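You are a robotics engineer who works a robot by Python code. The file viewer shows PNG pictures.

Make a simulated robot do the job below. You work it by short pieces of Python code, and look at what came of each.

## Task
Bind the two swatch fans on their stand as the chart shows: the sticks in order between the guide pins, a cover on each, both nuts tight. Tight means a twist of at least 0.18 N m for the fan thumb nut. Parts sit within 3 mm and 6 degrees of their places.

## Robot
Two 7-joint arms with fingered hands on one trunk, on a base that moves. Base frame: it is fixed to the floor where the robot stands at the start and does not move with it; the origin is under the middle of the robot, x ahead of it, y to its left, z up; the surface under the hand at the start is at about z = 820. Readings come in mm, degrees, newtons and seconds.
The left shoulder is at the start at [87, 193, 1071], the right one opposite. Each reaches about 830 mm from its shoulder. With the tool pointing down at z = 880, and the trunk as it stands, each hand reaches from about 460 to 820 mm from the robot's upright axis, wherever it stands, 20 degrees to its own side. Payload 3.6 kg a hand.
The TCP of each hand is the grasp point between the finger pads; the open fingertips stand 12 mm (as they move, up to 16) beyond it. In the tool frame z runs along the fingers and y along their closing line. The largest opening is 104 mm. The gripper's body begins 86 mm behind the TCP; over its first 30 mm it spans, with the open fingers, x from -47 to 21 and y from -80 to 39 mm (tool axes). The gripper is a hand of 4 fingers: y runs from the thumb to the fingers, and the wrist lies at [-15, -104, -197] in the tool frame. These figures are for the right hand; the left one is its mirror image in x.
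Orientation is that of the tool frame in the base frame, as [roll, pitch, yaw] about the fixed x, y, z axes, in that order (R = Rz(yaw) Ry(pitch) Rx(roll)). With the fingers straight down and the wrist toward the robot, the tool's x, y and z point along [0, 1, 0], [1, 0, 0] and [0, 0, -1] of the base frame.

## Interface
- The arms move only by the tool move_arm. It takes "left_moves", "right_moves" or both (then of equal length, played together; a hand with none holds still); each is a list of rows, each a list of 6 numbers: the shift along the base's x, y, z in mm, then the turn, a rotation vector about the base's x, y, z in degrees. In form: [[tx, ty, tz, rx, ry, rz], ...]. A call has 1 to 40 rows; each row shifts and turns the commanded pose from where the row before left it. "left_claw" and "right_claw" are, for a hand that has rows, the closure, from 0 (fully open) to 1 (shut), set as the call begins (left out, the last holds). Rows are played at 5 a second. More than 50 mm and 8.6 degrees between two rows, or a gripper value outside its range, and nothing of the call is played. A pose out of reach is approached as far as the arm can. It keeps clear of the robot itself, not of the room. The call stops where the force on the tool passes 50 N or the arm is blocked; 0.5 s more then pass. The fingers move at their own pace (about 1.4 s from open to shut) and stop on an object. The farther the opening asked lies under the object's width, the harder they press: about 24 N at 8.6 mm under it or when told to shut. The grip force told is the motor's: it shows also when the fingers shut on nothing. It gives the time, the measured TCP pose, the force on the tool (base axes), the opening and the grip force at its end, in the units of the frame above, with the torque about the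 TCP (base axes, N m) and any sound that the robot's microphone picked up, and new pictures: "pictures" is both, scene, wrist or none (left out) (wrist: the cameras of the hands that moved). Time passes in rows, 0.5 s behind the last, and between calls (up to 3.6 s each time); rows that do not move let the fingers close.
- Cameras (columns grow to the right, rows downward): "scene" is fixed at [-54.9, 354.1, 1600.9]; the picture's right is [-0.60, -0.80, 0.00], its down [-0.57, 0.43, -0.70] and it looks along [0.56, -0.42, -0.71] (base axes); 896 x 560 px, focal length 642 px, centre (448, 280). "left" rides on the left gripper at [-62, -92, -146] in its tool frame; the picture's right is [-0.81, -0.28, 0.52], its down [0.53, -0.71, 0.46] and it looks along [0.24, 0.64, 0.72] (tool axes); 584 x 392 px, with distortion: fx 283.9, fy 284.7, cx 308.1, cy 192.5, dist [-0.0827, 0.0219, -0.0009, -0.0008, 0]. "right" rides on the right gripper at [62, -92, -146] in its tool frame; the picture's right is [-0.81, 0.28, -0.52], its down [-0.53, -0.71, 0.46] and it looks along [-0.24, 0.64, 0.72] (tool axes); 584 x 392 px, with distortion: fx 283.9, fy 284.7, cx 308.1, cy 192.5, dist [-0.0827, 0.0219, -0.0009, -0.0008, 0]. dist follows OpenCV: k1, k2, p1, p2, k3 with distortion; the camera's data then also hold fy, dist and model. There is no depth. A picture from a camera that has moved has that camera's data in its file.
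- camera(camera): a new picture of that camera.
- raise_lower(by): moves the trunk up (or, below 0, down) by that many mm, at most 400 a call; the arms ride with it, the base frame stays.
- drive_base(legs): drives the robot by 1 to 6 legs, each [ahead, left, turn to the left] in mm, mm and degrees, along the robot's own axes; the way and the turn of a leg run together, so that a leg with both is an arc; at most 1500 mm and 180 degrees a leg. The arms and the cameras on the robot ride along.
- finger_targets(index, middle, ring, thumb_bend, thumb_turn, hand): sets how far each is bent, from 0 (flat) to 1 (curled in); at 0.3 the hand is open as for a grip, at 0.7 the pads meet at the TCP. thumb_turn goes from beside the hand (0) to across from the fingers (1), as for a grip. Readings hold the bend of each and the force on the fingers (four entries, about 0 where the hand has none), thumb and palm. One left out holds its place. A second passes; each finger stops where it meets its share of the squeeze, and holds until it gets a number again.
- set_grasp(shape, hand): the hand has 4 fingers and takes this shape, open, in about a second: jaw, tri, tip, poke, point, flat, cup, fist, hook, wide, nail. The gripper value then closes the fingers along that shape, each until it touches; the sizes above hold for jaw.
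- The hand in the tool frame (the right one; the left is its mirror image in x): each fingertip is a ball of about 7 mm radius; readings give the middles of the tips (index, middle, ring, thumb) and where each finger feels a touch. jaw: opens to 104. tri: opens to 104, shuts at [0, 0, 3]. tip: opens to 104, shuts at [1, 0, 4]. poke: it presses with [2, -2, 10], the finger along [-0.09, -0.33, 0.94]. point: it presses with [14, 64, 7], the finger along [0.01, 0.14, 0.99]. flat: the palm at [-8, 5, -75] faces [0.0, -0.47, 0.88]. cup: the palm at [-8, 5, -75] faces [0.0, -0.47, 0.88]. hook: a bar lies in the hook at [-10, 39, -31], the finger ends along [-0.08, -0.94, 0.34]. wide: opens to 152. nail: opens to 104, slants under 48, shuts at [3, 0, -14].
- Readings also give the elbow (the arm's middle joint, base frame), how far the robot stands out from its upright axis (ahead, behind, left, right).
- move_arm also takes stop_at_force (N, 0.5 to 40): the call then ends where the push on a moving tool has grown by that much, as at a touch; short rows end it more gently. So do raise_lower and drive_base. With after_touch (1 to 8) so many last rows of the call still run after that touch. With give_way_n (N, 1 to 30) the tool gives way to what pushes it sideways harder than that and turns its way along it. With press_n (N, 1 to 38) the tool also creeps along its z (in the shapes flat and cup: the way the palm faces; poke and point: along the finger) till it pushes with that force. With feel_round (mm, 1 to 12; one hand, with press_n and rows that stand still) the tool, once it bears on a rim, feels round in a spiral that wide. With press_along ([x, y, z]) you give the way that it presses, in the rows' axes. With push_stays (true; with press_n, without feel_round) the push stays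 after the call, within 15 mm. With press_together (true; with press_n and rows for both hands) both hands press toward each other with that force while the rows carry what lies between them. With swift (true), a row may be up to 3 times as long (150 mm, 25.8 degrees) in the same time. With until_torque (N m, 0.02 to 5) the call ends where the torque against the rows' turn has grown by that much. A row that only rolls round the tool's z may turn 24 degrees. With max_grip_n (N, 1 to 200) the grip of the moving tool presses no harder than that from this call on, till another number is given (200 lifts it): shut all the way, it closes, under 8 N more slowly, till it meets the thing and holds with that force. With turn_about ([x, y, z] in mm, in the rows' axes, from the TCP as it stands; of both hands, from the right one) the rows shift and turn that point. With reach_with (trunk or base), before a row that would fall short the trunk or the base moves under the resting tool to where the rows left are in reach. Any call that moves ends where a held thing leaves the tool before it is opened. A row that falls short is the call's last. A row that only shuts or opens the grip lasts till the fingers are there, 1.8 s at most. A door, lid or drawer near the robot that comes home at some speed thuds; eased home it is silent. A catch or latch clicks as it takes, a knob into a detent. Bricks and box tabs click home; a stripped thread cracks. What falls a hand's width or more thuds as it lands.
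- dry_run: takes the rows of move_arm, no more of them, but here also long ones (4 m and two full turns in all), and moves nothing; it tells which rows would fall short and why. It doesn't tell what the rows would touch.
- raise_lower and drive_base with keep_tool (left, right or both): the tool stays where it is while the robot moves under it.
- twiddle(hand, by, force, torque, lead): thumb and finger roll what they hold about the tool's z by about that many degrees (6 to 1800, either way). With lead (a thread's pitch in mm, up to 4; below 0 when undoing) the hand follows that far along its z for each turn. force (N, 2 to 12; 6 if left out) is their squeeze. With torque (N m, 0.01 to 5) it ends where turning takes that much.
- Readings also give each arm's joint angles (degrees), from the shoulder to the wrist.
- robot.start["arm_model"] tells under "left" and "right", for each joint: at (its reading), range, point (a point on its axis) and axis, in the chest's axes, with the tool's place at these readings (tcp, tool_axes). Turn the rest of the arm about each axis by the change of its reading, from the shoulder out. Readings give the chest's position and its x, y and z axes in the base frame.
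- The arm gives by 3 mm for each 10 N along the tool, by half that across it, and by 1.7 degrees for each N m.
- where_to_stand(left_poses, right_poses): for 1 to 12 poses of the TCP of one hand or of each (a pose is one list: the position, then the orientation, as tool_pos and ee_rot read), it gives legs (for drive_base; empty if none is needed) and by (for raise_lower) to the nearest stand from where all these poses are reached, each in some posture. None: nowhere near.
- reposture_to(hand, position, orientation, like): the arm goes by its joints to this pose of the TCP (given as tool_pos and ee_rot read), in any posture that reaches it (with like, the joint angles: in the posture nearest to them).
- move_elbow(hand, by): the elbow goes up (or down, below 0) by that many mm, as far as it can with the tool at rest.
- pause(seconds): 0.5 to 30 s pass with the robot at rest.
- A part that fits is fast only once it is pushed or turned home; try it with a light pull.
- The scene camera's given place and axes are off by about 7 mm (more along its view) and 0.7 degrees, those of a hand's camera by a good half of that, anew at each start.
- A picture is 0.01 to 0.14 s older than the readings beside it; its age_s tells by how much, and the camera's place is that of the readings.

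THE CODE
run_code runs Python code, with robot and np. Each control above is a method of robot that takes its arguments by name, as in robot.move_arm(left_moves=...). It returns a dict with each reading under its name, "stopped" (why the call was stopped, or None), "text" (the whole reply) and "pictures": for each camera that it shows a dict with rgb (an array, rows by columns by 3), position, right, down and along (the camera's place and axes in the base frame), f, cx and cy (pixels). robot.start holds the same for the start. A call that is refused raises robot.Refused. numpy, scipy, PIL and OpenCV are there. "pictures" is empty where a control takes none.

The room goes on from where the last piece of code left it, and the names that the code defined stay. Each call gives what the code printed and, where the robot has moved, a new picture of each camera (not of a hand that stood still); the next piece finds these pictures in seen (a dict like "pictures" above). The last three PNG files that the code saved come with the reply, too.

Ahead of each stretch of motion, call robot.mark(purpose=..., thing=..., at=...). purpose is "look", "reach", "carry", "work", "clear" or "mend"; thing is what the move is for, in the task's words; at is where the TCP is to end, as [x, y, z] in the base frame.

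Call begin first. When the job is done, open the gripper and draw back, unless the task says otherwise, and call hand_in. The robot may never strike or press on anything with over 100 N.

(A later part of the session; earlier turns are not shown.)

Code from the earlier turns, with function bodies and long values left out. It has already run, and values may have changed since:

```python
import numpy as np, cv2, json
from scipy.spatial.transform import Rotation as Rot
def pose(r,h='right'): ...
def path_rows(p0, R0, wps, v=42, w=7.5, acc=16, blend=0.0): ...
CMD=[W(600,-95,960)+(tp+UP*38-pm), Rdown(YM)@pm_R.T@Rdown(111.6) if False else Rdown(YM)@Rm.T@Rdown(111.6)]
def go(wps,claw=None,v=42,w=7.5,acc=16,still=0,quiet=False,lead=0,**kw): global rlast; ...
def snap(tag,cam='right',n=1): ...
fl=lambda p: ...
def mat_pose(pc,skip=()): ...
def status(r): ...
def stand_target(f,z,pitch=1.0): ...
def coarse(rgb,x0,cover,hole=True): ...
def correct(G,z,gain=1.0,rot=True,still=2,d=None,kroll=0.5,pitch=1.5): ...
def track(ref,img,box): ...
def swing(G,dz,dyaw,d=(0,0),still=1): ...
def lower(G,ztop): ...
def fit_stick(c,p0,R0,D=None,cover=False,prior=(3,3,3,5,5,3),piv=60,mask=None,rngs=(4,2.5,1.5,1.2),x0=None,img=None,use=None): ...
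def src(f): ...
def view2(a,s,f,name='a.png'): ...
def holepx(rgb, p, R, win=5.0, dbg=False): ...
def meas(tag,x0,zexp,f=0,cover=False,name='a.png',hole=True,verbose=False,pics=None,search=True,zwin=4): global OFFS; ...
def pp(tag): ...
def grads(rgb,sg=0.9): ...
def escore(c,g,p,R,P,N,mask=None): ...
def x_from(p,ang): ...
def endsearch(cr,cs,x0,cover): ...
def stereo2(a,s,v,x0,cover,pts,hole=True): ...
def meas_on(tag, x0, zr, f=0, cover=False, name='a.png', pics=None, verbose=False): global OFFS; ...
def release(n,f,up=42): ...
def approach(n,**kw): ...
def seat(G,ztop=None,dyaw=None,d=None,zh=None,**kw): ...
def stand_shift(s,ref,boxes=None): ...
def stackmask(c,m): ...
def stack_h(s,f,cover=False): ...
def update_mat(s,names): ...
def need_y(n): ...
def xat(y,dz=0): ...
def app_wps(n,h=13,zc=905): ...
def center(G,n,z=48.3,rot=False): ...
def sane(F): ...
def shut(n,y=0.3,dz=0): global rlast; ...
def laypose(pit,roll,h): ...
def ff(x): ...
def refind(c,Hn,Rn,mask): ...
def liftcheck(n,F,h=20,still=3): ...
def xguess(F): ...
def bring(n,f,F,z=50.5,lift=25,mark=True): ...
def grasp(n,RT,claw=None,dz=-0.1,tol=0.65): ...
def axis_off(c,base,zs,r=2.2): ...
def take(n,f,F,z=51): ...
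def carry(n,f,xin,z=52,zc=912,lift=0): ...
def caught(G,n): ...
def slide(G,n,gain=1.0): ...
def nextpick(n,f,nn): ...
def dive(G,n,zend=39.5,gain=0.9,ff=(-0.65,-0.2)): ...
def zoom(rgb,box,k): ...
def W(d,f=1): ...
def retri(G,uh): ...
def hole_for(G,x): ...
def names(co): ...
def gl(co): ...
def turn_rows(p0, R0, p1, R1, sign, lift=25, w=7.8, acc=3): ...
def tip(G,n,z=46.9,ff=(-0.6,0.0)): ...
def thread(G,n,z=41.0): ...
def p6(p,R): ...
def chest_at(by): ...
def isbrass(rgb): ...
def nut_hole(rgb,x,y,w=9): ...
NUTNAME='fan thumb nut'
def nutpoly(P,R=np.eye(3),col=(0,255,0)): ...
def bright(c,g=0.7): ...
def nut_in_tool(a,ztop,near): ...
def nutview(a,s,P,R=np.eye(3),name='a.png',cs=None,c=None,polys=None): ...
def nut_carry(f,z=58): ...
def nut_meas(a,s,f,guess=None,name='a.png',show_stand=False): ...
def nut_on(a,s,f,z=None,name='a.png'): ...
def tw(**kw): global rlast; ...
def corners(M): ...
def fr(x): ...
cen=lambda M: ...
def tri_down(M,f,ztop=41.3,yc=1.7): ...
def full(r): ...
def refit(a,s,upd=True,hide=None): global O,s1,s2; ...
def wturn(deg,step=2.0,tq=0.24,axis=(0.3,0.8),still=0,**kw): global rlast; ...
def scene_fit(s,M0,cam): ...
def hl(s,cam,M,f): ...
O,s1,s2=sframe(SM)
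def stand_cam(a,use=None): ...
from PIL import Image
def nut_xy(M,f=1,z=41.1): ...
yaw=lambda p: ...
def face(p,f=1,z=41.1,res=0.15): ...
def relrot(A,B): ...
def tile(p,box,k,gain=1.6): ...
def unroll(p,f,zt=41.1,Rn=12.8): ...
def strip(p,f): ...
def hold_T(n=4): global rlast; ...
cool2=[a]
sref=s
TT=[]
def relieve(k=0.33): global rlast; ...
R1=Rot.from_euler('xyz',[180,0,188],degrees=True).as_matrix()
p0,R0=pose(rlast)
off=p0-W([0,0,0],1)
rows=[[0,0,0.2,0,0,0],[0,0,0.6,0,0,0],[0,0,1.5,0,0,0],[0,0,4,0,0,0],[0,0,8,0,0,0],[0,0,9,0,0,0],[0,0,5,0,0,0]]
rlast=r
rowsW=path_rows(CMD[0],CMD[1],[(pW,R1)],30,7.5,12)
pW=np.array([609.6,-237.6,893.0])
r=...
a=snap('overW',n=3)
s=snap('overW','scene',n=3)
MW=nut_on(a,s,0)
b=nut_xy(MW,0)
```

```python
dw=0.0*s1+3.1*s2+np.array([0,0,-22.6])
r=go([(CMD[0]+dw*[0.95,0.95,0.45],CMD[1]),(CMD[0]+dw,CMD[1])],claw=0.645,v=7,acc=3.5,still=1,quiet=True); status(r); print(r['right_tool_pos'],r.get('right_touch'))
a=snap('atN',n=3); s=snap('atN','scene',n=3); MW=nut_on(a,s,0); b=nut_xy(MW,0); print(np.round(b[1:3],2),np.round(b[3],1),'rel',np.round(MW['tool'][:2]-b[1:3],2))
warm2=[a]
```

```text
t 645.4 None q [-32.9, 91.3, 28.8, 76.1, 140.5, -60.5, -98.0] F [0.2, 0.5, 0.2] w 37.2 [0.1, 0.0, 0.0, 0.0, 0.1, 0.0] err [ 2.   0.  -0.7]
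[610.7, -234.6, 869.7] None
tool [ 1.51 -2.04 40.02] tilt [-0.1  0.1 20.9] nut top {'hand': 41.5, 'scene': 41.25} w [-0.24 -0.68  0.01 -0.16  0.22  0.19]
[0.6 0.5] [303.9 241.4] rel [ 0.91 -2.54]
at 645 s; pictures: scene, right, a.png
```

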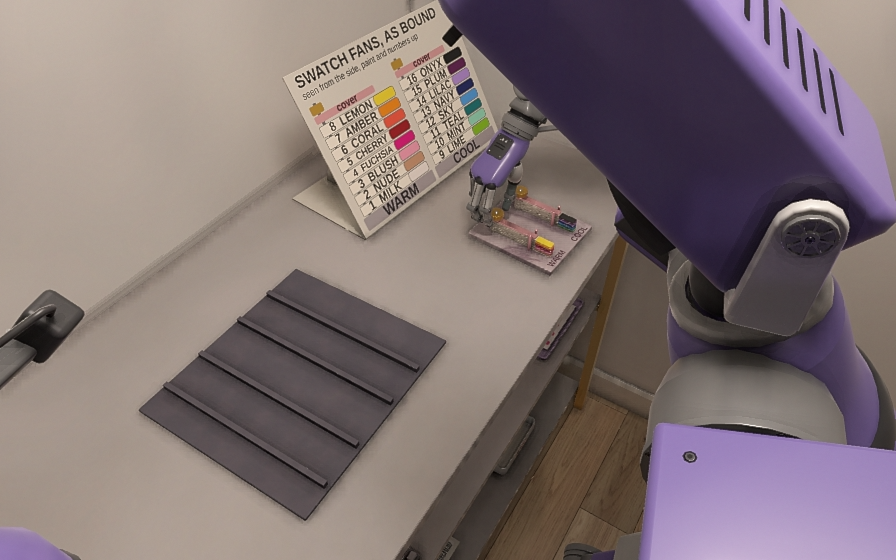

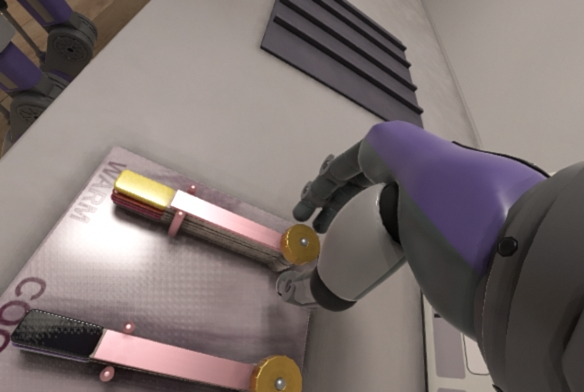

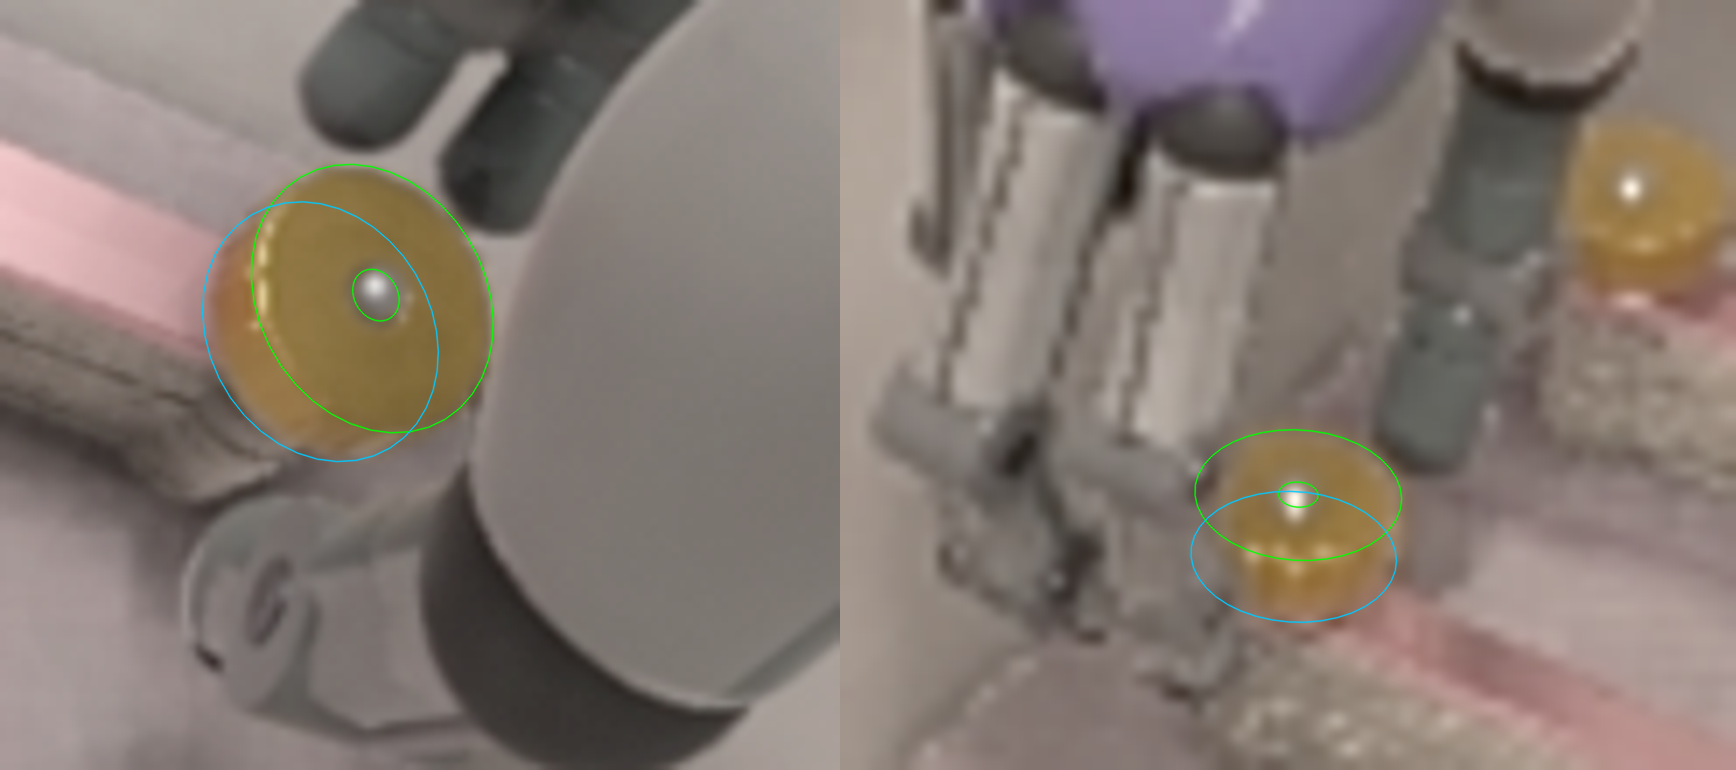

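```python
robot.mark(purpose='work',thing=NUTNAME,at=[609.7,-234.1,869.7])
sref=s; dw=-0.8*s1+0.8*s2
r=robot.move_arm(right_moves=[[float(dw[0]),float(dw[1]),0,0,0,0]]+[[0.]*6]*4,right_claw=1.0,max_grip_n=21); rlast=r; full(r); CMD[0],CMD[1]=pose(r)
TT=[]
if np.linalg.norm(r['right_ft_force'][:2])<7 and r['right_width']>14:
    r=wturn(25,step=2.5,tq=0.25,axis=(0.3,0.9),press_n=5); TT.append(r['right_wrist_torque'][2]); warm2.append(snap('turnN'))
    if r['stopped'] is None and np.linalg.norm(r['right_ft_force'][:2])<6.5 and TT[-1]<0.26:
        r=wturn(18,step=3,tq=max(0.05,0.29-TT[-1]),axis=(0.5,0.8),press_n=5); TT.append(r['right_wrist_torque'][2]); warm2.append(snap('turnN'))
print(TT,r['right_tool_pos'])
a=warm2[-1]; s=snap('turnN','scene',n=2)
print(stand_shift(s,sref)); MW2=nut_on(a,s,0)
Image.fromarray(np.vstack([strip(p,0) for p in warm2])).save('b.png')
```

```text
t 646.8 None F [-0.7, -0.7, 0.4] meanF [-0.19, 0.59, -0.08] T [0.0, 0.02, 0.04] w 18.0 14.9 [6.7, 5.1, 0.0, 0.1, 11.0, 0.0] [-180.0, 0.1, -172.3] 
   [[8.9, 16.4, 4.2], [-9.9, 14.8, 4.0], [-25.1, -6.6, -58.0], [0.3, -17.4, 1.7]] [[6.7, 12.0, 4.1], [-6.1, 9.5, 3.8], None, [0.4, -13.2, 3.4]] []
t 649.1 None F [0.1, -0.6, 4.2] meanF None T [0.0, 0.0, 0.18] w 14.6 21.0 [11.9, 8.2, 0.0, 0.0, 20.9, 0.0] [-179.9, -0.2, 163.3] 
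   [[9.0, 14.1, 4.1], [-10.3, 12.0, 3.1], [-25.3, -3.6, -65.9], [-4.3, -16.3, 2.2]] [[7.7, 9.9, 3.9], [-7.9, 8.2, 3.1], None, [-2.9, -11.8, 2.2]] []
   turned -24.4 [-33.1, 78.2, 39.1, 88.5, 119.2, -49.6, -65.2]
t 650.7 None F [5.6, -3.5, 5.3] meanF None T [-0.01, 0.03, 0.19] w 13.8 21.4 [16.3, 9.5, 0.1, 0.0, 23.2, 0.0] [179.7, 0.2, 145.3] 
   [[8.7, 15.3, 3.6], [-9.2, 9.8, 3.4], [-25.3, -3.6, -65.9], [-3.2, -15.7, 1.8]] [[7.1, 12.2, 3.9], [-4.7, 8.7, 3.1], None, [-0.9, -11.5, 2.3]] []
   turned -18.0 [-38.8, 73.0, 45.4, 97.2, 102.9, -39.9, -38.4]
[0.18, 0.19] [611.2, -235.6, 867.6]
[('Lcorner', [-0.45, -0.67]), ('Ncorner', [-0.0, -0.0]), ('Rcorner', [0.0, -0.0]), ('coolpins', [-0.0, 0.04]), ('chart', [0.0, 0.0])]
tool [ 2.25 -2.77 37.71] tilt [  0.1  -0.  -21.8] nut top {'hand': 41.75, 'scene': 41.5} w [-0.08 -0.24 -0.67 -0.05  0.27 -0.1 ]
at 651 s; pictures: scene, right, a.png, b.png
```

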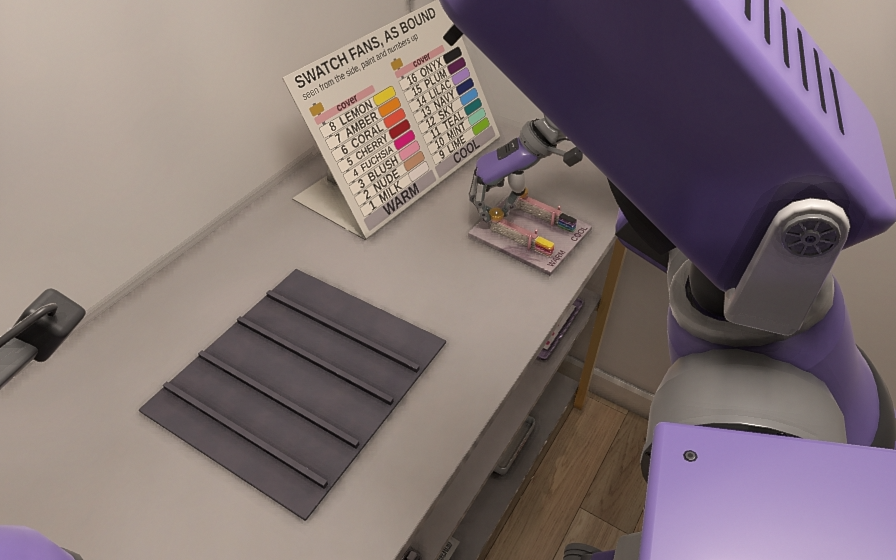

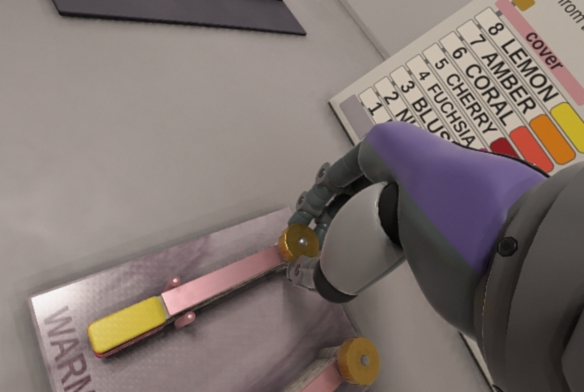

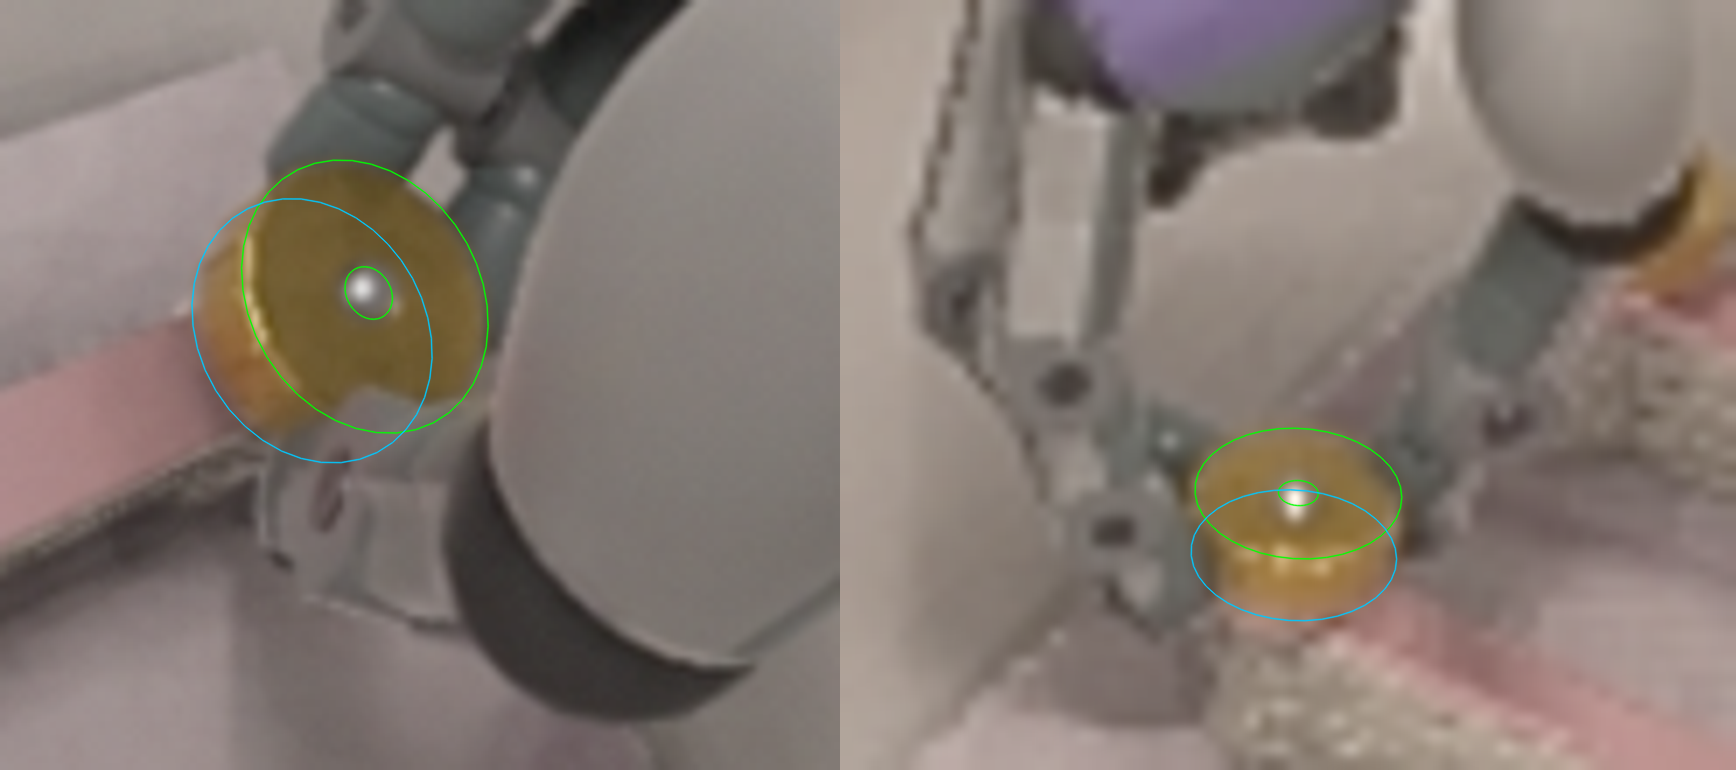

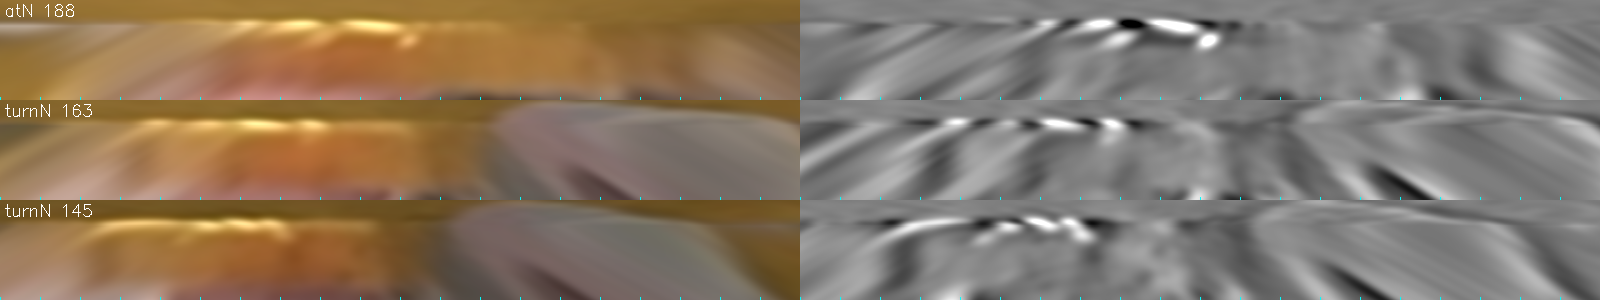

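```python
r=relieve(0.36)
p0,R0=pose(rlast); R1=Rot.from_euler('xyz',[180,0,196],degrees=True).as_matrix()
rows=[[0,0,0.0,0,0,0],[0,0,0.3,0,0,0]]
sw=path_rows(p0,R0,[(p0+[-1.6,1.4,2.9],R1)],10,7.5,5); rows+=sw+[[0.]*6]
print(len(rows),robot.dry_run(right_moves=rows)['text'][:60])
robot.mark(purpose='work',thing=NUTNAME,at=[609.8,-234.3,870.0])
r=robot.move_arm(right_moves=rows,right_claw=0.64); rlast=r; CMD[0],CMD[1]=pose(r); full(r); print(r['right_tool_pos'],r['right_joint angles'])
a=snap('atN',n=3); s=snap('atN','scene',n=4); print(stand_shift(s,sref))
MW=nut_on(a,s,0); b=nut_xy(MW,0); print(np.round(b[1:3],2),np.round(b[3],1),'rel',np.round(MW['tool'][:2]-b[1:3],2))
warm2.append(a); Image.fromarray(np.vstack([strip(p,0) for p in warm2])).save('b.png')
```

```text
t 651.3 None F [4.4, -4.7, 6.1] meanF None T [-0.04, 0.02, 0.19] w 13.3 20.7 [16.3, 7.5, 0.1, 0.0, 23.2, 0.0] [179.7, 0.1, 145.3] 
   [[8.7, 15.3, 3.6], [-8.8, 9.5, 3.0], [-25.3, -3.6, -65.9], [-0.8, -15.9, 1.6]] [[6.4, 12.1, 3.3], [-3.8, 6.9, 2.0], None, [0.4, -12.0, 2.4]] []
12 every row is in reach
right fingertips at the last pose, as 
t 656.0 None F [0.1, 0.0, 0.7] meanF None T [0.02, -0.02, 0.04] w 38.0 0.1 [0.0, 0.0, 0.1, 0.0, 0.0, 0.0] [-179.6, -0.4, -164.3] 
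   [[8.6, 25.7, 3.8], [-9.1, 25.4, 3.8], [-24.6, -6.4, -55.8], [-0.5, -27.0, 3.8]] None []
[607.9, -234.1, 867.9] [-31.3, 98.0, 20.0, 72.6, 149.3, -63.0, -108.7]
[('Lcorner', [0.09, 0.86]), ('Ncorner', [0.0, 0.01]), ('Rcorner', [-0.0, 0.02]), ('coolpins', [-0.0, 0.0]), ('chart', [0.0, 0.0])]
tool [-0.91  0.27 37.71] tilt [-0.5  0.2 28.6] nut top {'hand': 41.5, 'scene': 41.75} w [-1.94  0.03 -1.64 -0.07 -0.26 -0.05]
[-0.7  1.2] [307.  243.2] rel [-0.21 -0.93]
at 656 s; pictures: scene, right, a.png, b.png
```

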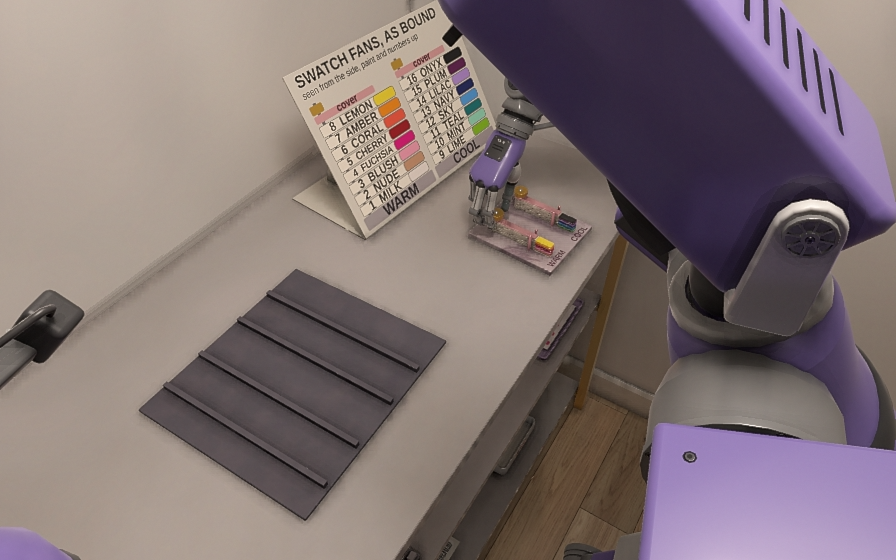

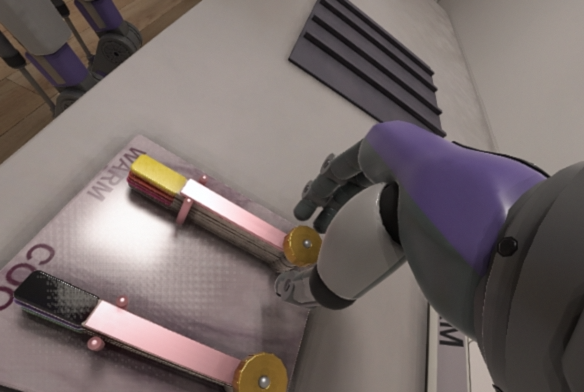

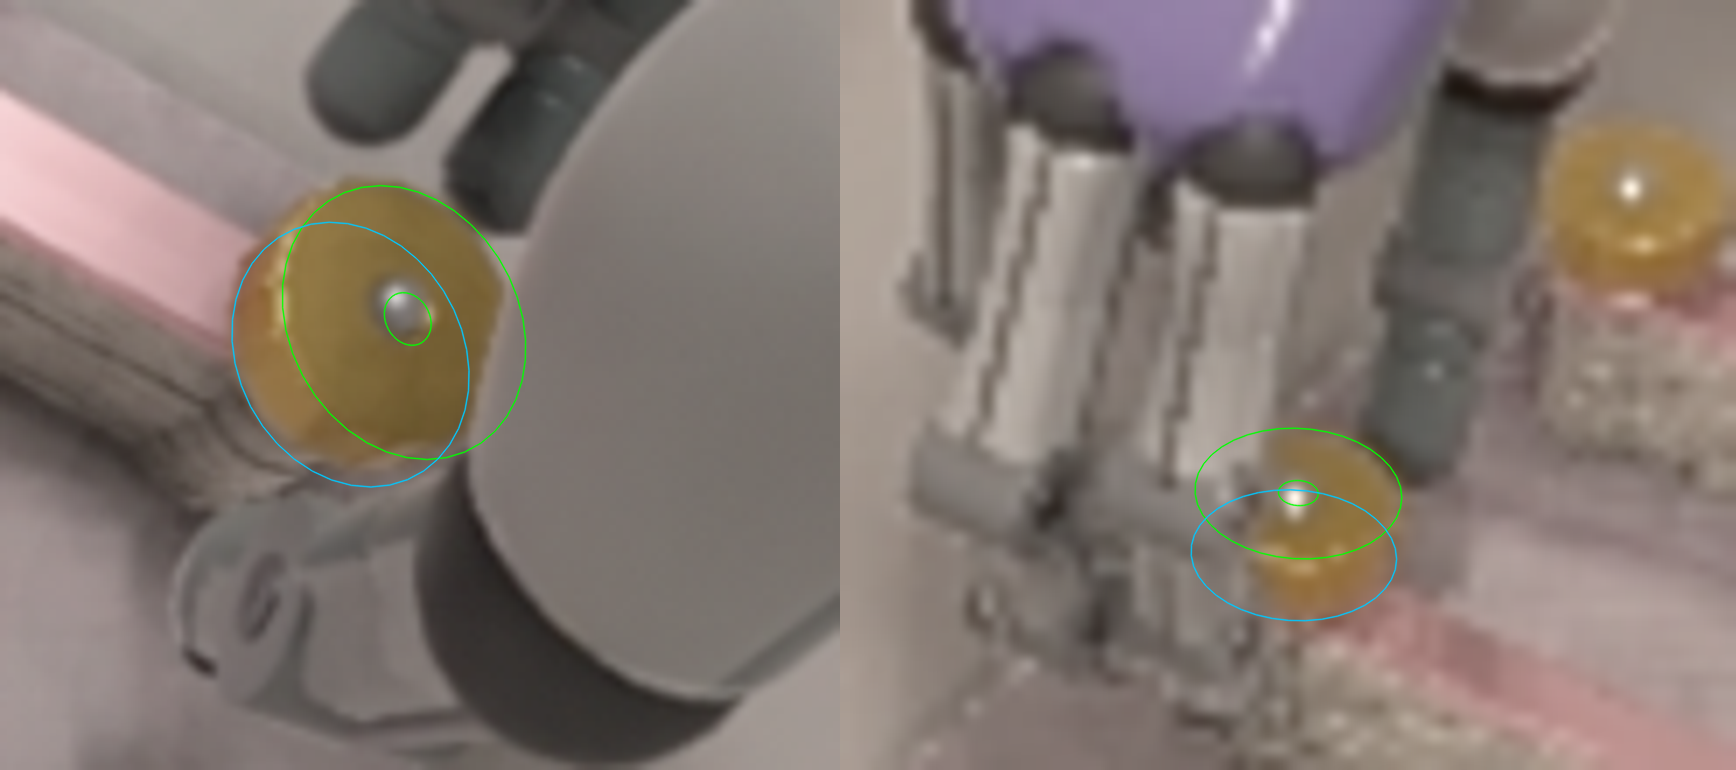

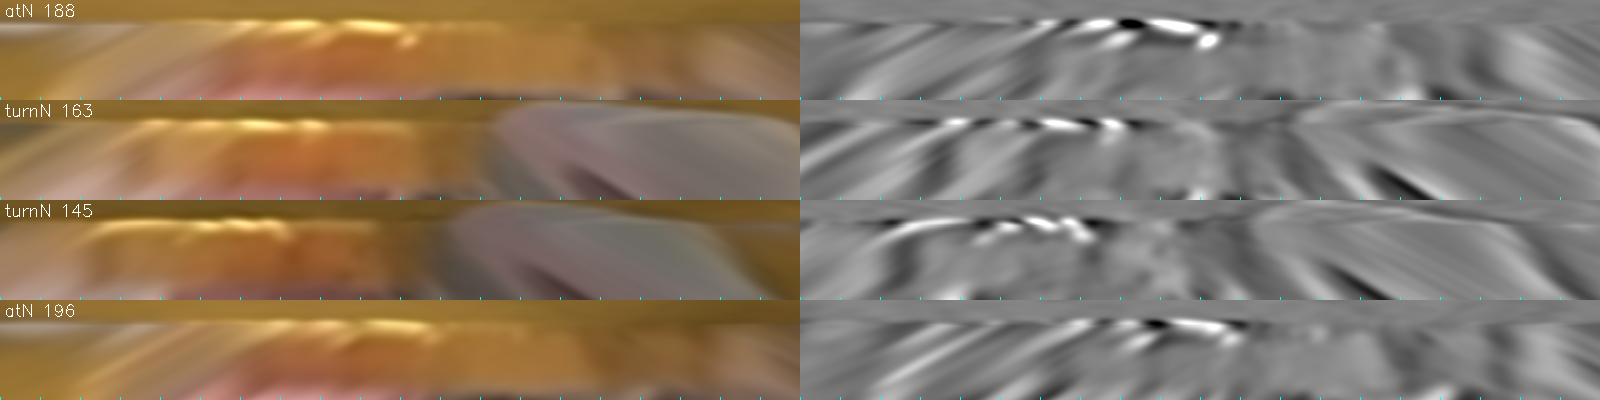

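```python
sref=s; dw=0.0*s1-0.5*s2
r=robot.move_arm(right_moves=[[float(dw[0]),float(dw[1]),2.2,0,0,0]]+[[0.]*6]*7,right_claw=1.0,max_grip_n=23); rlast=r; full(r); CMD[0],CMD[1]=pose(r); print(r['right_tool_pos'])
TT=[]; warm3=[a]
if np.linalg.norm(r['right_ft_force'][:2])<7 and r['right_width']>13:
    r=wturn(30,step=3,tq=0.28,axis=(0.3,0.9),press_n=4); TT.append(r['right_wrist_torque'][2]); warm3.append(snap('turnN')); print(r['right_tool_pos'])
    if r['stopped'] is None and np.linalg.norm(r['right_ft_force'][:2])<6.5 and TT[-1]<0.28:
        r=wturn(21,step=3,tq=max(0.06,0.31-TT[-1]),axis=(0.9,0.9),press_n=4); TT.append(r['right_wrist_torque'][2]); warm3.append(snap('turnN'))
print(TT,r['right_tool_pos'])
a=warm3[-1]; s=snap('turnN','scene',n=2)
print(stand_shift(s,sref)); MW2=nut_on(a,s,0)
Image.fromarray(np.vstack([strip(p,0) for p in warm3])).save('b.png')
```

```text
t 658.1 None F [1.8, -0.3, 0.4] meanF [1.13, 0.42, 0.23] T [0.02, 0.01, -0.02] w 16.2 23.0 [11.8, 8.1, 0.1, 0.0, 19.7, 0.1] [-179.6, -0.4, -164.6] 
   [[9.1, 15.4, 4.2], [-8.7, 14.5, 3.2], [-25.3, -7.3, -62.8], [-0.9, -15.5, 3.1]] [[8.4, 12.8, 4.3], [-6.6, 12.0, 3.5], None, [0.4, -10.6, 3.8]] []
[608.5, -236.2, 871.0]
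t 662.5 None F [7.0, -4.5, 3.7] meanF None T [-0.04, 0.03, 0.21] w 14.3 22.6 [17.7, 7.0, 0.1, 0.1, 25.8, 0.0] [-179.9, 0.0, 165.7] 
   [[8.3, 16.9, 3.4], [-9.9, 10.7, 2.7], [-24.2, -4.9, -66.0], [0.4, -14.8, 2.2]] [[8.2, 13.0, 4.1], [-6.2, 8.8, 2.4], None, [3.7, -11.5, 2.7]] []
   turned -29.7 [-25.1, 76.7, 34.3, 87.2, 117.1, -53.7, -67.0]
[610.6, -237.4, 868.4]
[0.21] [610.6, -237.4, 868.4]
[('Lcorner', [-0.0, -0.7]), ('Ncorner', [0.02, 0.09]), ('Rcorner', [-0.0, 0.13]), ('coolpins', [-0.01, 0.02]), ('chart', [0.0, 0.0])]
tool [ 1.44 -3.18 38.95] tilt [-0.1  0.1 -1.5] nut top {'hand': 41.25, 'scene': 41.0} w [-0.68  0.52 -1.38 -0.02  0.06 -0.24]
at 663 s; pictures: scene, right, a.png, b.png
```

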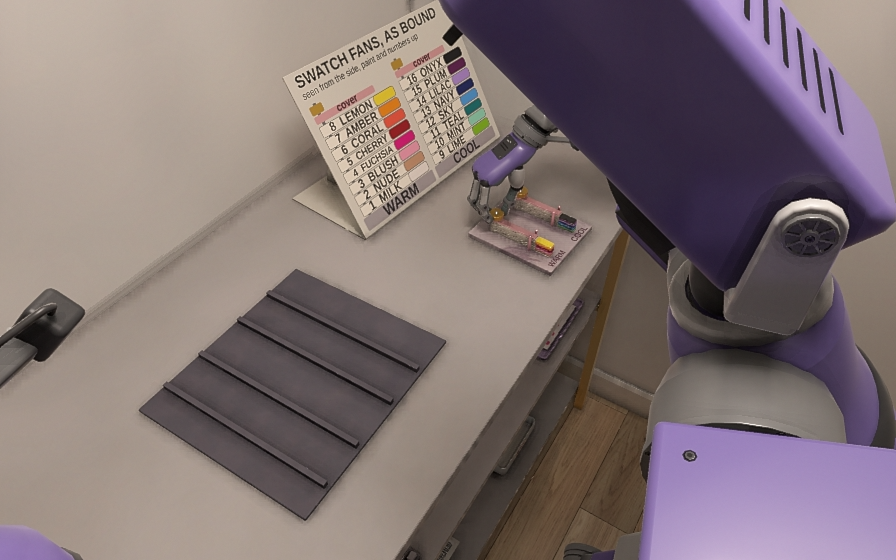

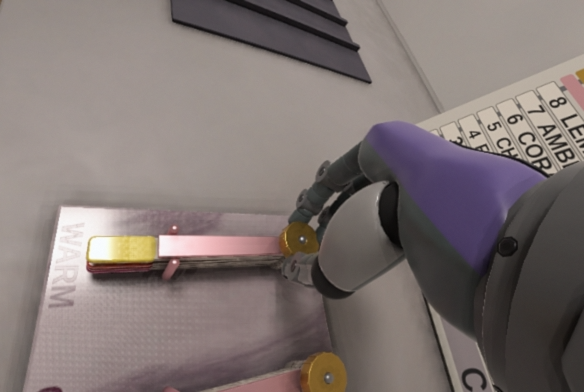

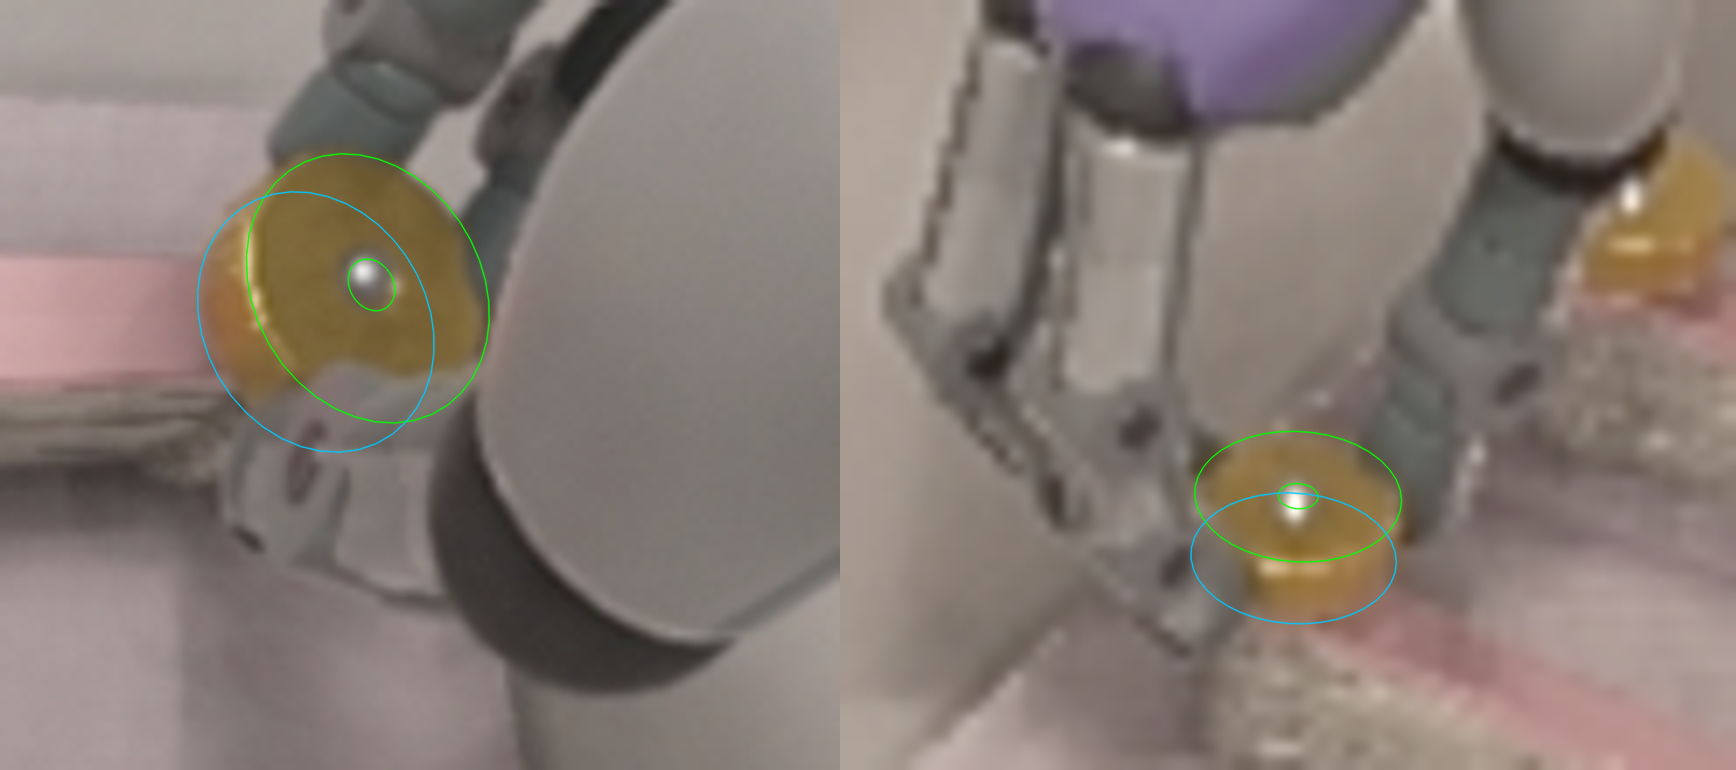

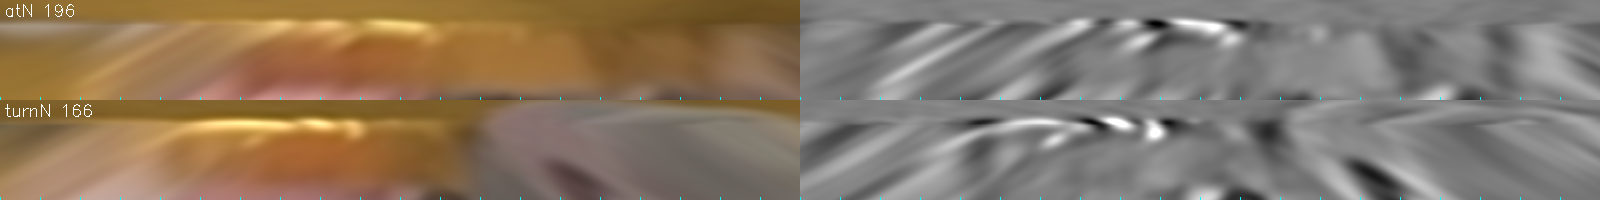

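```python
CMD[0],CMD[1]=pose(rlast); ax=CMD[1]@np.array([0.6,1.0,0.]); y0=rlast['right_ee_rot'][2]
rows=[[0.3,-0.2,0,0,0,-3]]*4+[[0,0,0,0,0,-3]]*4
r=robot.move_arm(right_moves=rows,until_torque=0.10,turn_about=[float(v) for v in ax],press_n=6); rlast=r; CMD[0],CMD[1]=pose(r); full(r); print(r['right_tool_pos'])
warm3.append(snap('turnN')); a=warm3[-1]; s=snap('turnN','scene',n=2)
print(stand_shift(s,sref)); MW2=nut_on(a,s,0)
Image.fromarray(np.vstack([strip(p,0) for p in warm3])).save('b.png')
```

```text
t 664.5 None F [0.4, -6.8, 6.8] meanF None T [0.0, 0.06, 0.24] w 14.0 23.2 [20.2, 7.2, 0.1, 0.0, 27.5, 0.0] [-180.0, 0.0, 141.8] 
   [[9.9, 15.4, 4.4], [-8.9, 11.5, 1.6], [-24.2, -4.9, -66.0], [-2.0, -15.2, 1.5]] [[7.7, 13.9, 3.9], [-4.9, 9.0, 1.8], None, [0.6, -11.4, 2.5]] []
[609.5, -238.4, 868.7]
[('Lcorner', [0.33, -0.57]), ('Ncorner', [0.11, 0.22]), ('Rcorner', [-0.02, 0.1]), ('coolpins', [0.06, 0.15]), ('chart', [0.0, -0.01])]
tool [ 0.55 -3.92 39.01] tilt [ -0.1   0.3 -25.3] nut top {'hand': 41.75, 'scene': 40.75} w [ 0.45  0.1   0.07  0.02  0.23 -0.16]
at 665 s; pictures: scene, right, a.png, b.png
```

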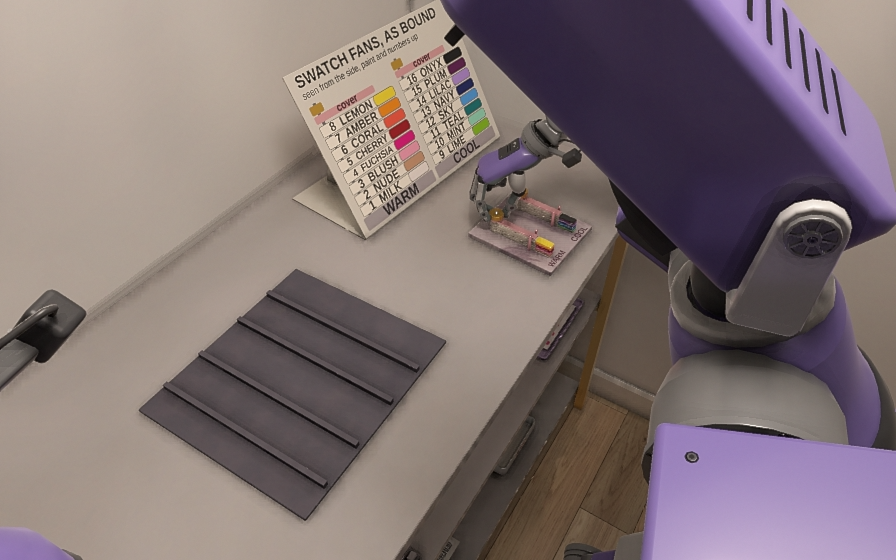

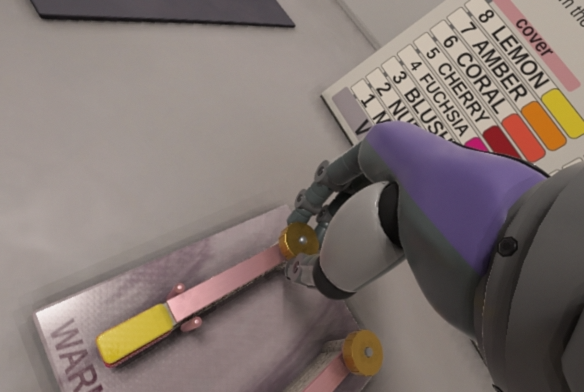

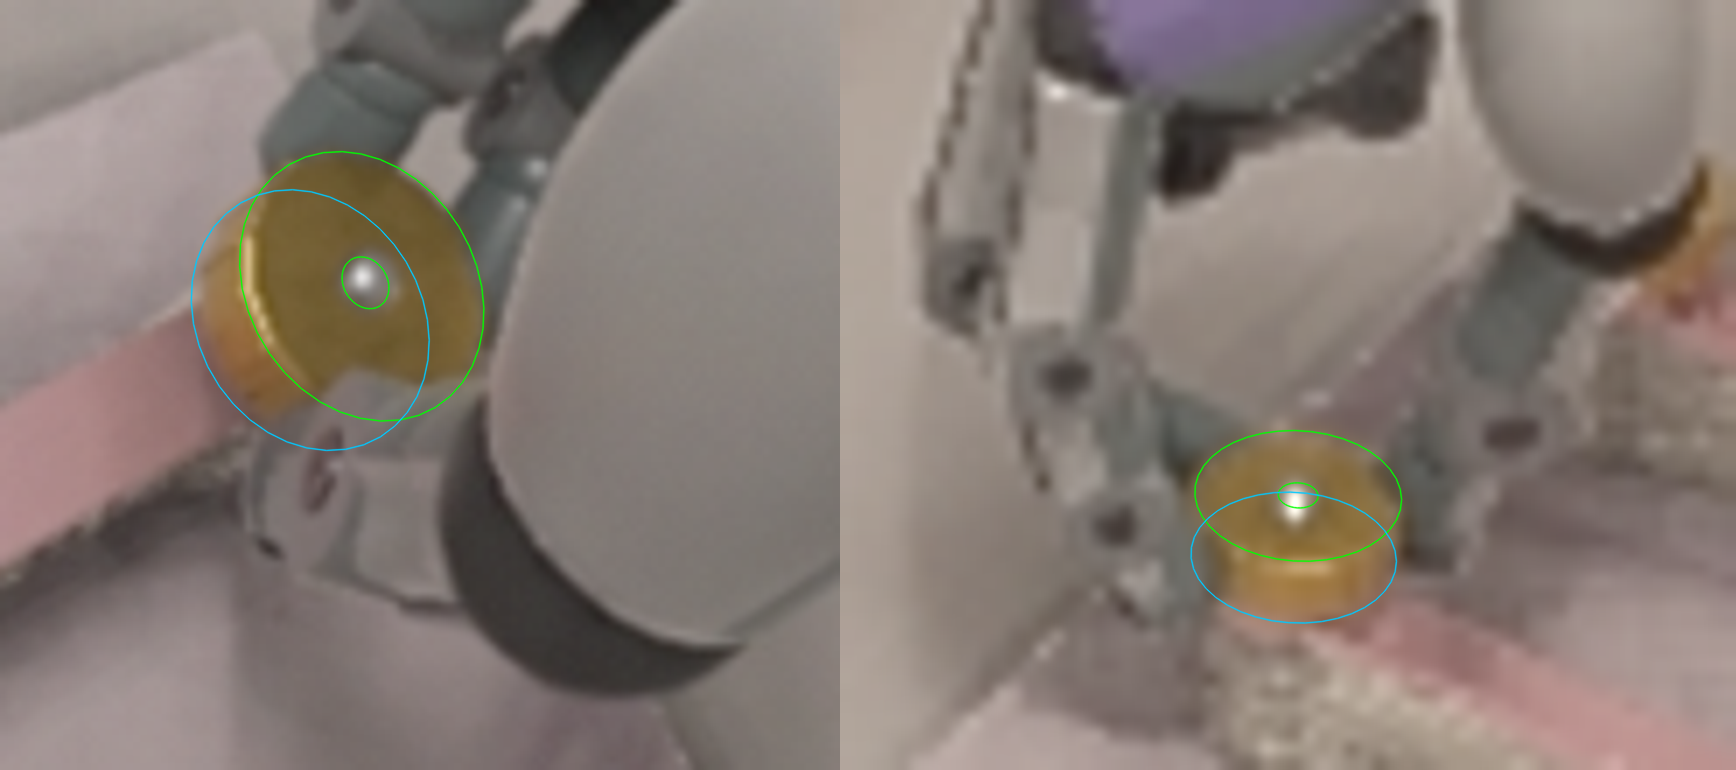

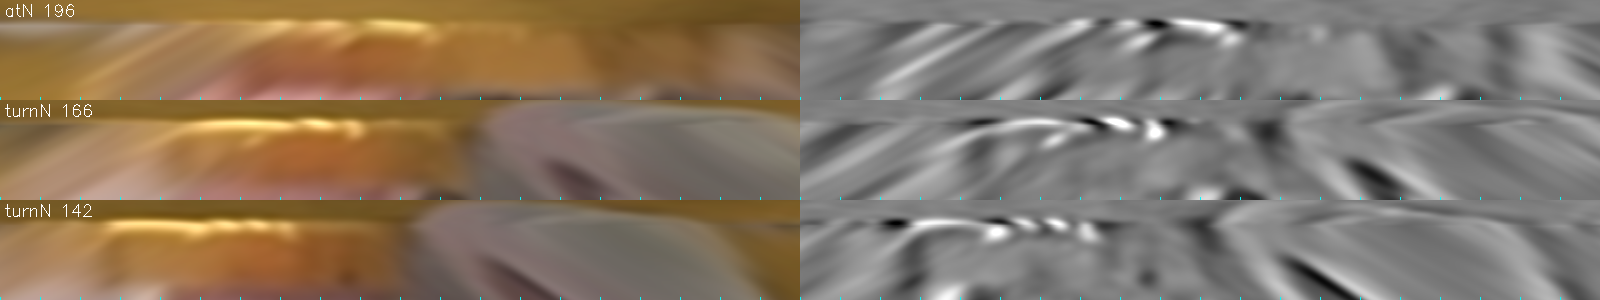

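```python
r=relieve(0.30); print(r['right_tool_pos'])
p0,R0=pose(rlast); R1=Rot.from_euler('xyz',[180,0,194],degrees=True).as_matrix()
F=np.array(r['right_ft_force']); pc=p0-F*[0.3,0.3,0.36]      # where the arm will spring back to
pt=np.array([609.3,-235.4,870.2]); d=pt-pc; print('shift',np.round(d,1))
rows=[[0,0,0.0,0,0,0],[0,0,0.3,0,0,0]]
sw=path_rows(p0,R0,[(p0+d-[0,0,0.3],R1)],10,7.5,5); rows+=sw+[[0.]*6]
print(len(rows),robot.dry_run(right_moves=rows)['text'][:40])
robot.mark(purpose='work',thing=NUTNAME,at=fl(pt))
r=robot.move_arm(right_moves=rows,right_claw=0.64); rlast=r; CMD[0],CMD[1]=pose(r); full(r); print(r['right_tool_pos'],r['right_joint angles'])
a=snap('atN',n=3); s=snap('atN','scene',n=4); print(stand_shift(s,sref))
MW=nut_on(a,s,0); b=nut_xy(MW,0); print(np.round(b[1:3],2),np.round(b[3],1),'rel',np.round(MW['tool'][:2]-b[1:3],2))
warm3.append(a); Image.fromarray(np.vstack([strip(p,0) for p in warm3])).save('b.png')
```

```text
t 665.2 None F [-0.1, -3.2, 5.8] meanF None T [-0.02, 0.05, 0.24] w 14.0 23.0 [22.1, 6.7, 0.1, 0.1, 25.8, 0.0] [-180.0, -0.2, 142.0] 
   [[9.9, 15.4, 4.4], [-8.9, 11.5, 1.6], [-24.2, -4.9, -66.0], [-1.8, -15.3, 2.0]] [[8.0, 13.0, 4.4], [-4.9, 8.2, 3.0], None, [0.7, -11.0, 1.6]] []
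[609.6, -238.7, 868.9]
shift [-0.3  2.3  3.4]
12 every row is in reach
right fingertips a
t 669.3 None F [-0.2, -0.8, 0.0] meanF None T [0.04, -0.02, 0.0] w 37.5 0.0 [0.0, 0.0, 0.0, 0.0, 0.1, 0.0] [-179.6, -0.1, -166.2] 
   [[9.2, 25.8, 4.7], [-9.2, 26.0, 3.7], [-24.5, -7.6, -55.8], [0.9, -27.0, 3.5]] None []
[608.6, -237.7, 868.5] [-24.9, 98.3, 12.6, 73.4, 151.0, -61.4, -108.4]
[('Lcorner', [-0.17, -0.03]), ('Ncorner', [0.01, 0.3]), ('Rcorner', [0.0, 0.16]), ('coolpins', [-0.04, 0.14]), ('chart', [-0.0, 0.01])]
tool [-0.21 -2.45 38.7 ] tilt [-0.5 -0.1 26.6] nut top {'hand': 41.5, 'scene': 40.5} w [-1.37  0.92 -0.91 -0.05 -0.24 -0.16]
[-0.8  1. ] [306.  239.8] rel [ 0.59 -3.45]
at 669 s; pictures: scene, right, a.png, b.png
```

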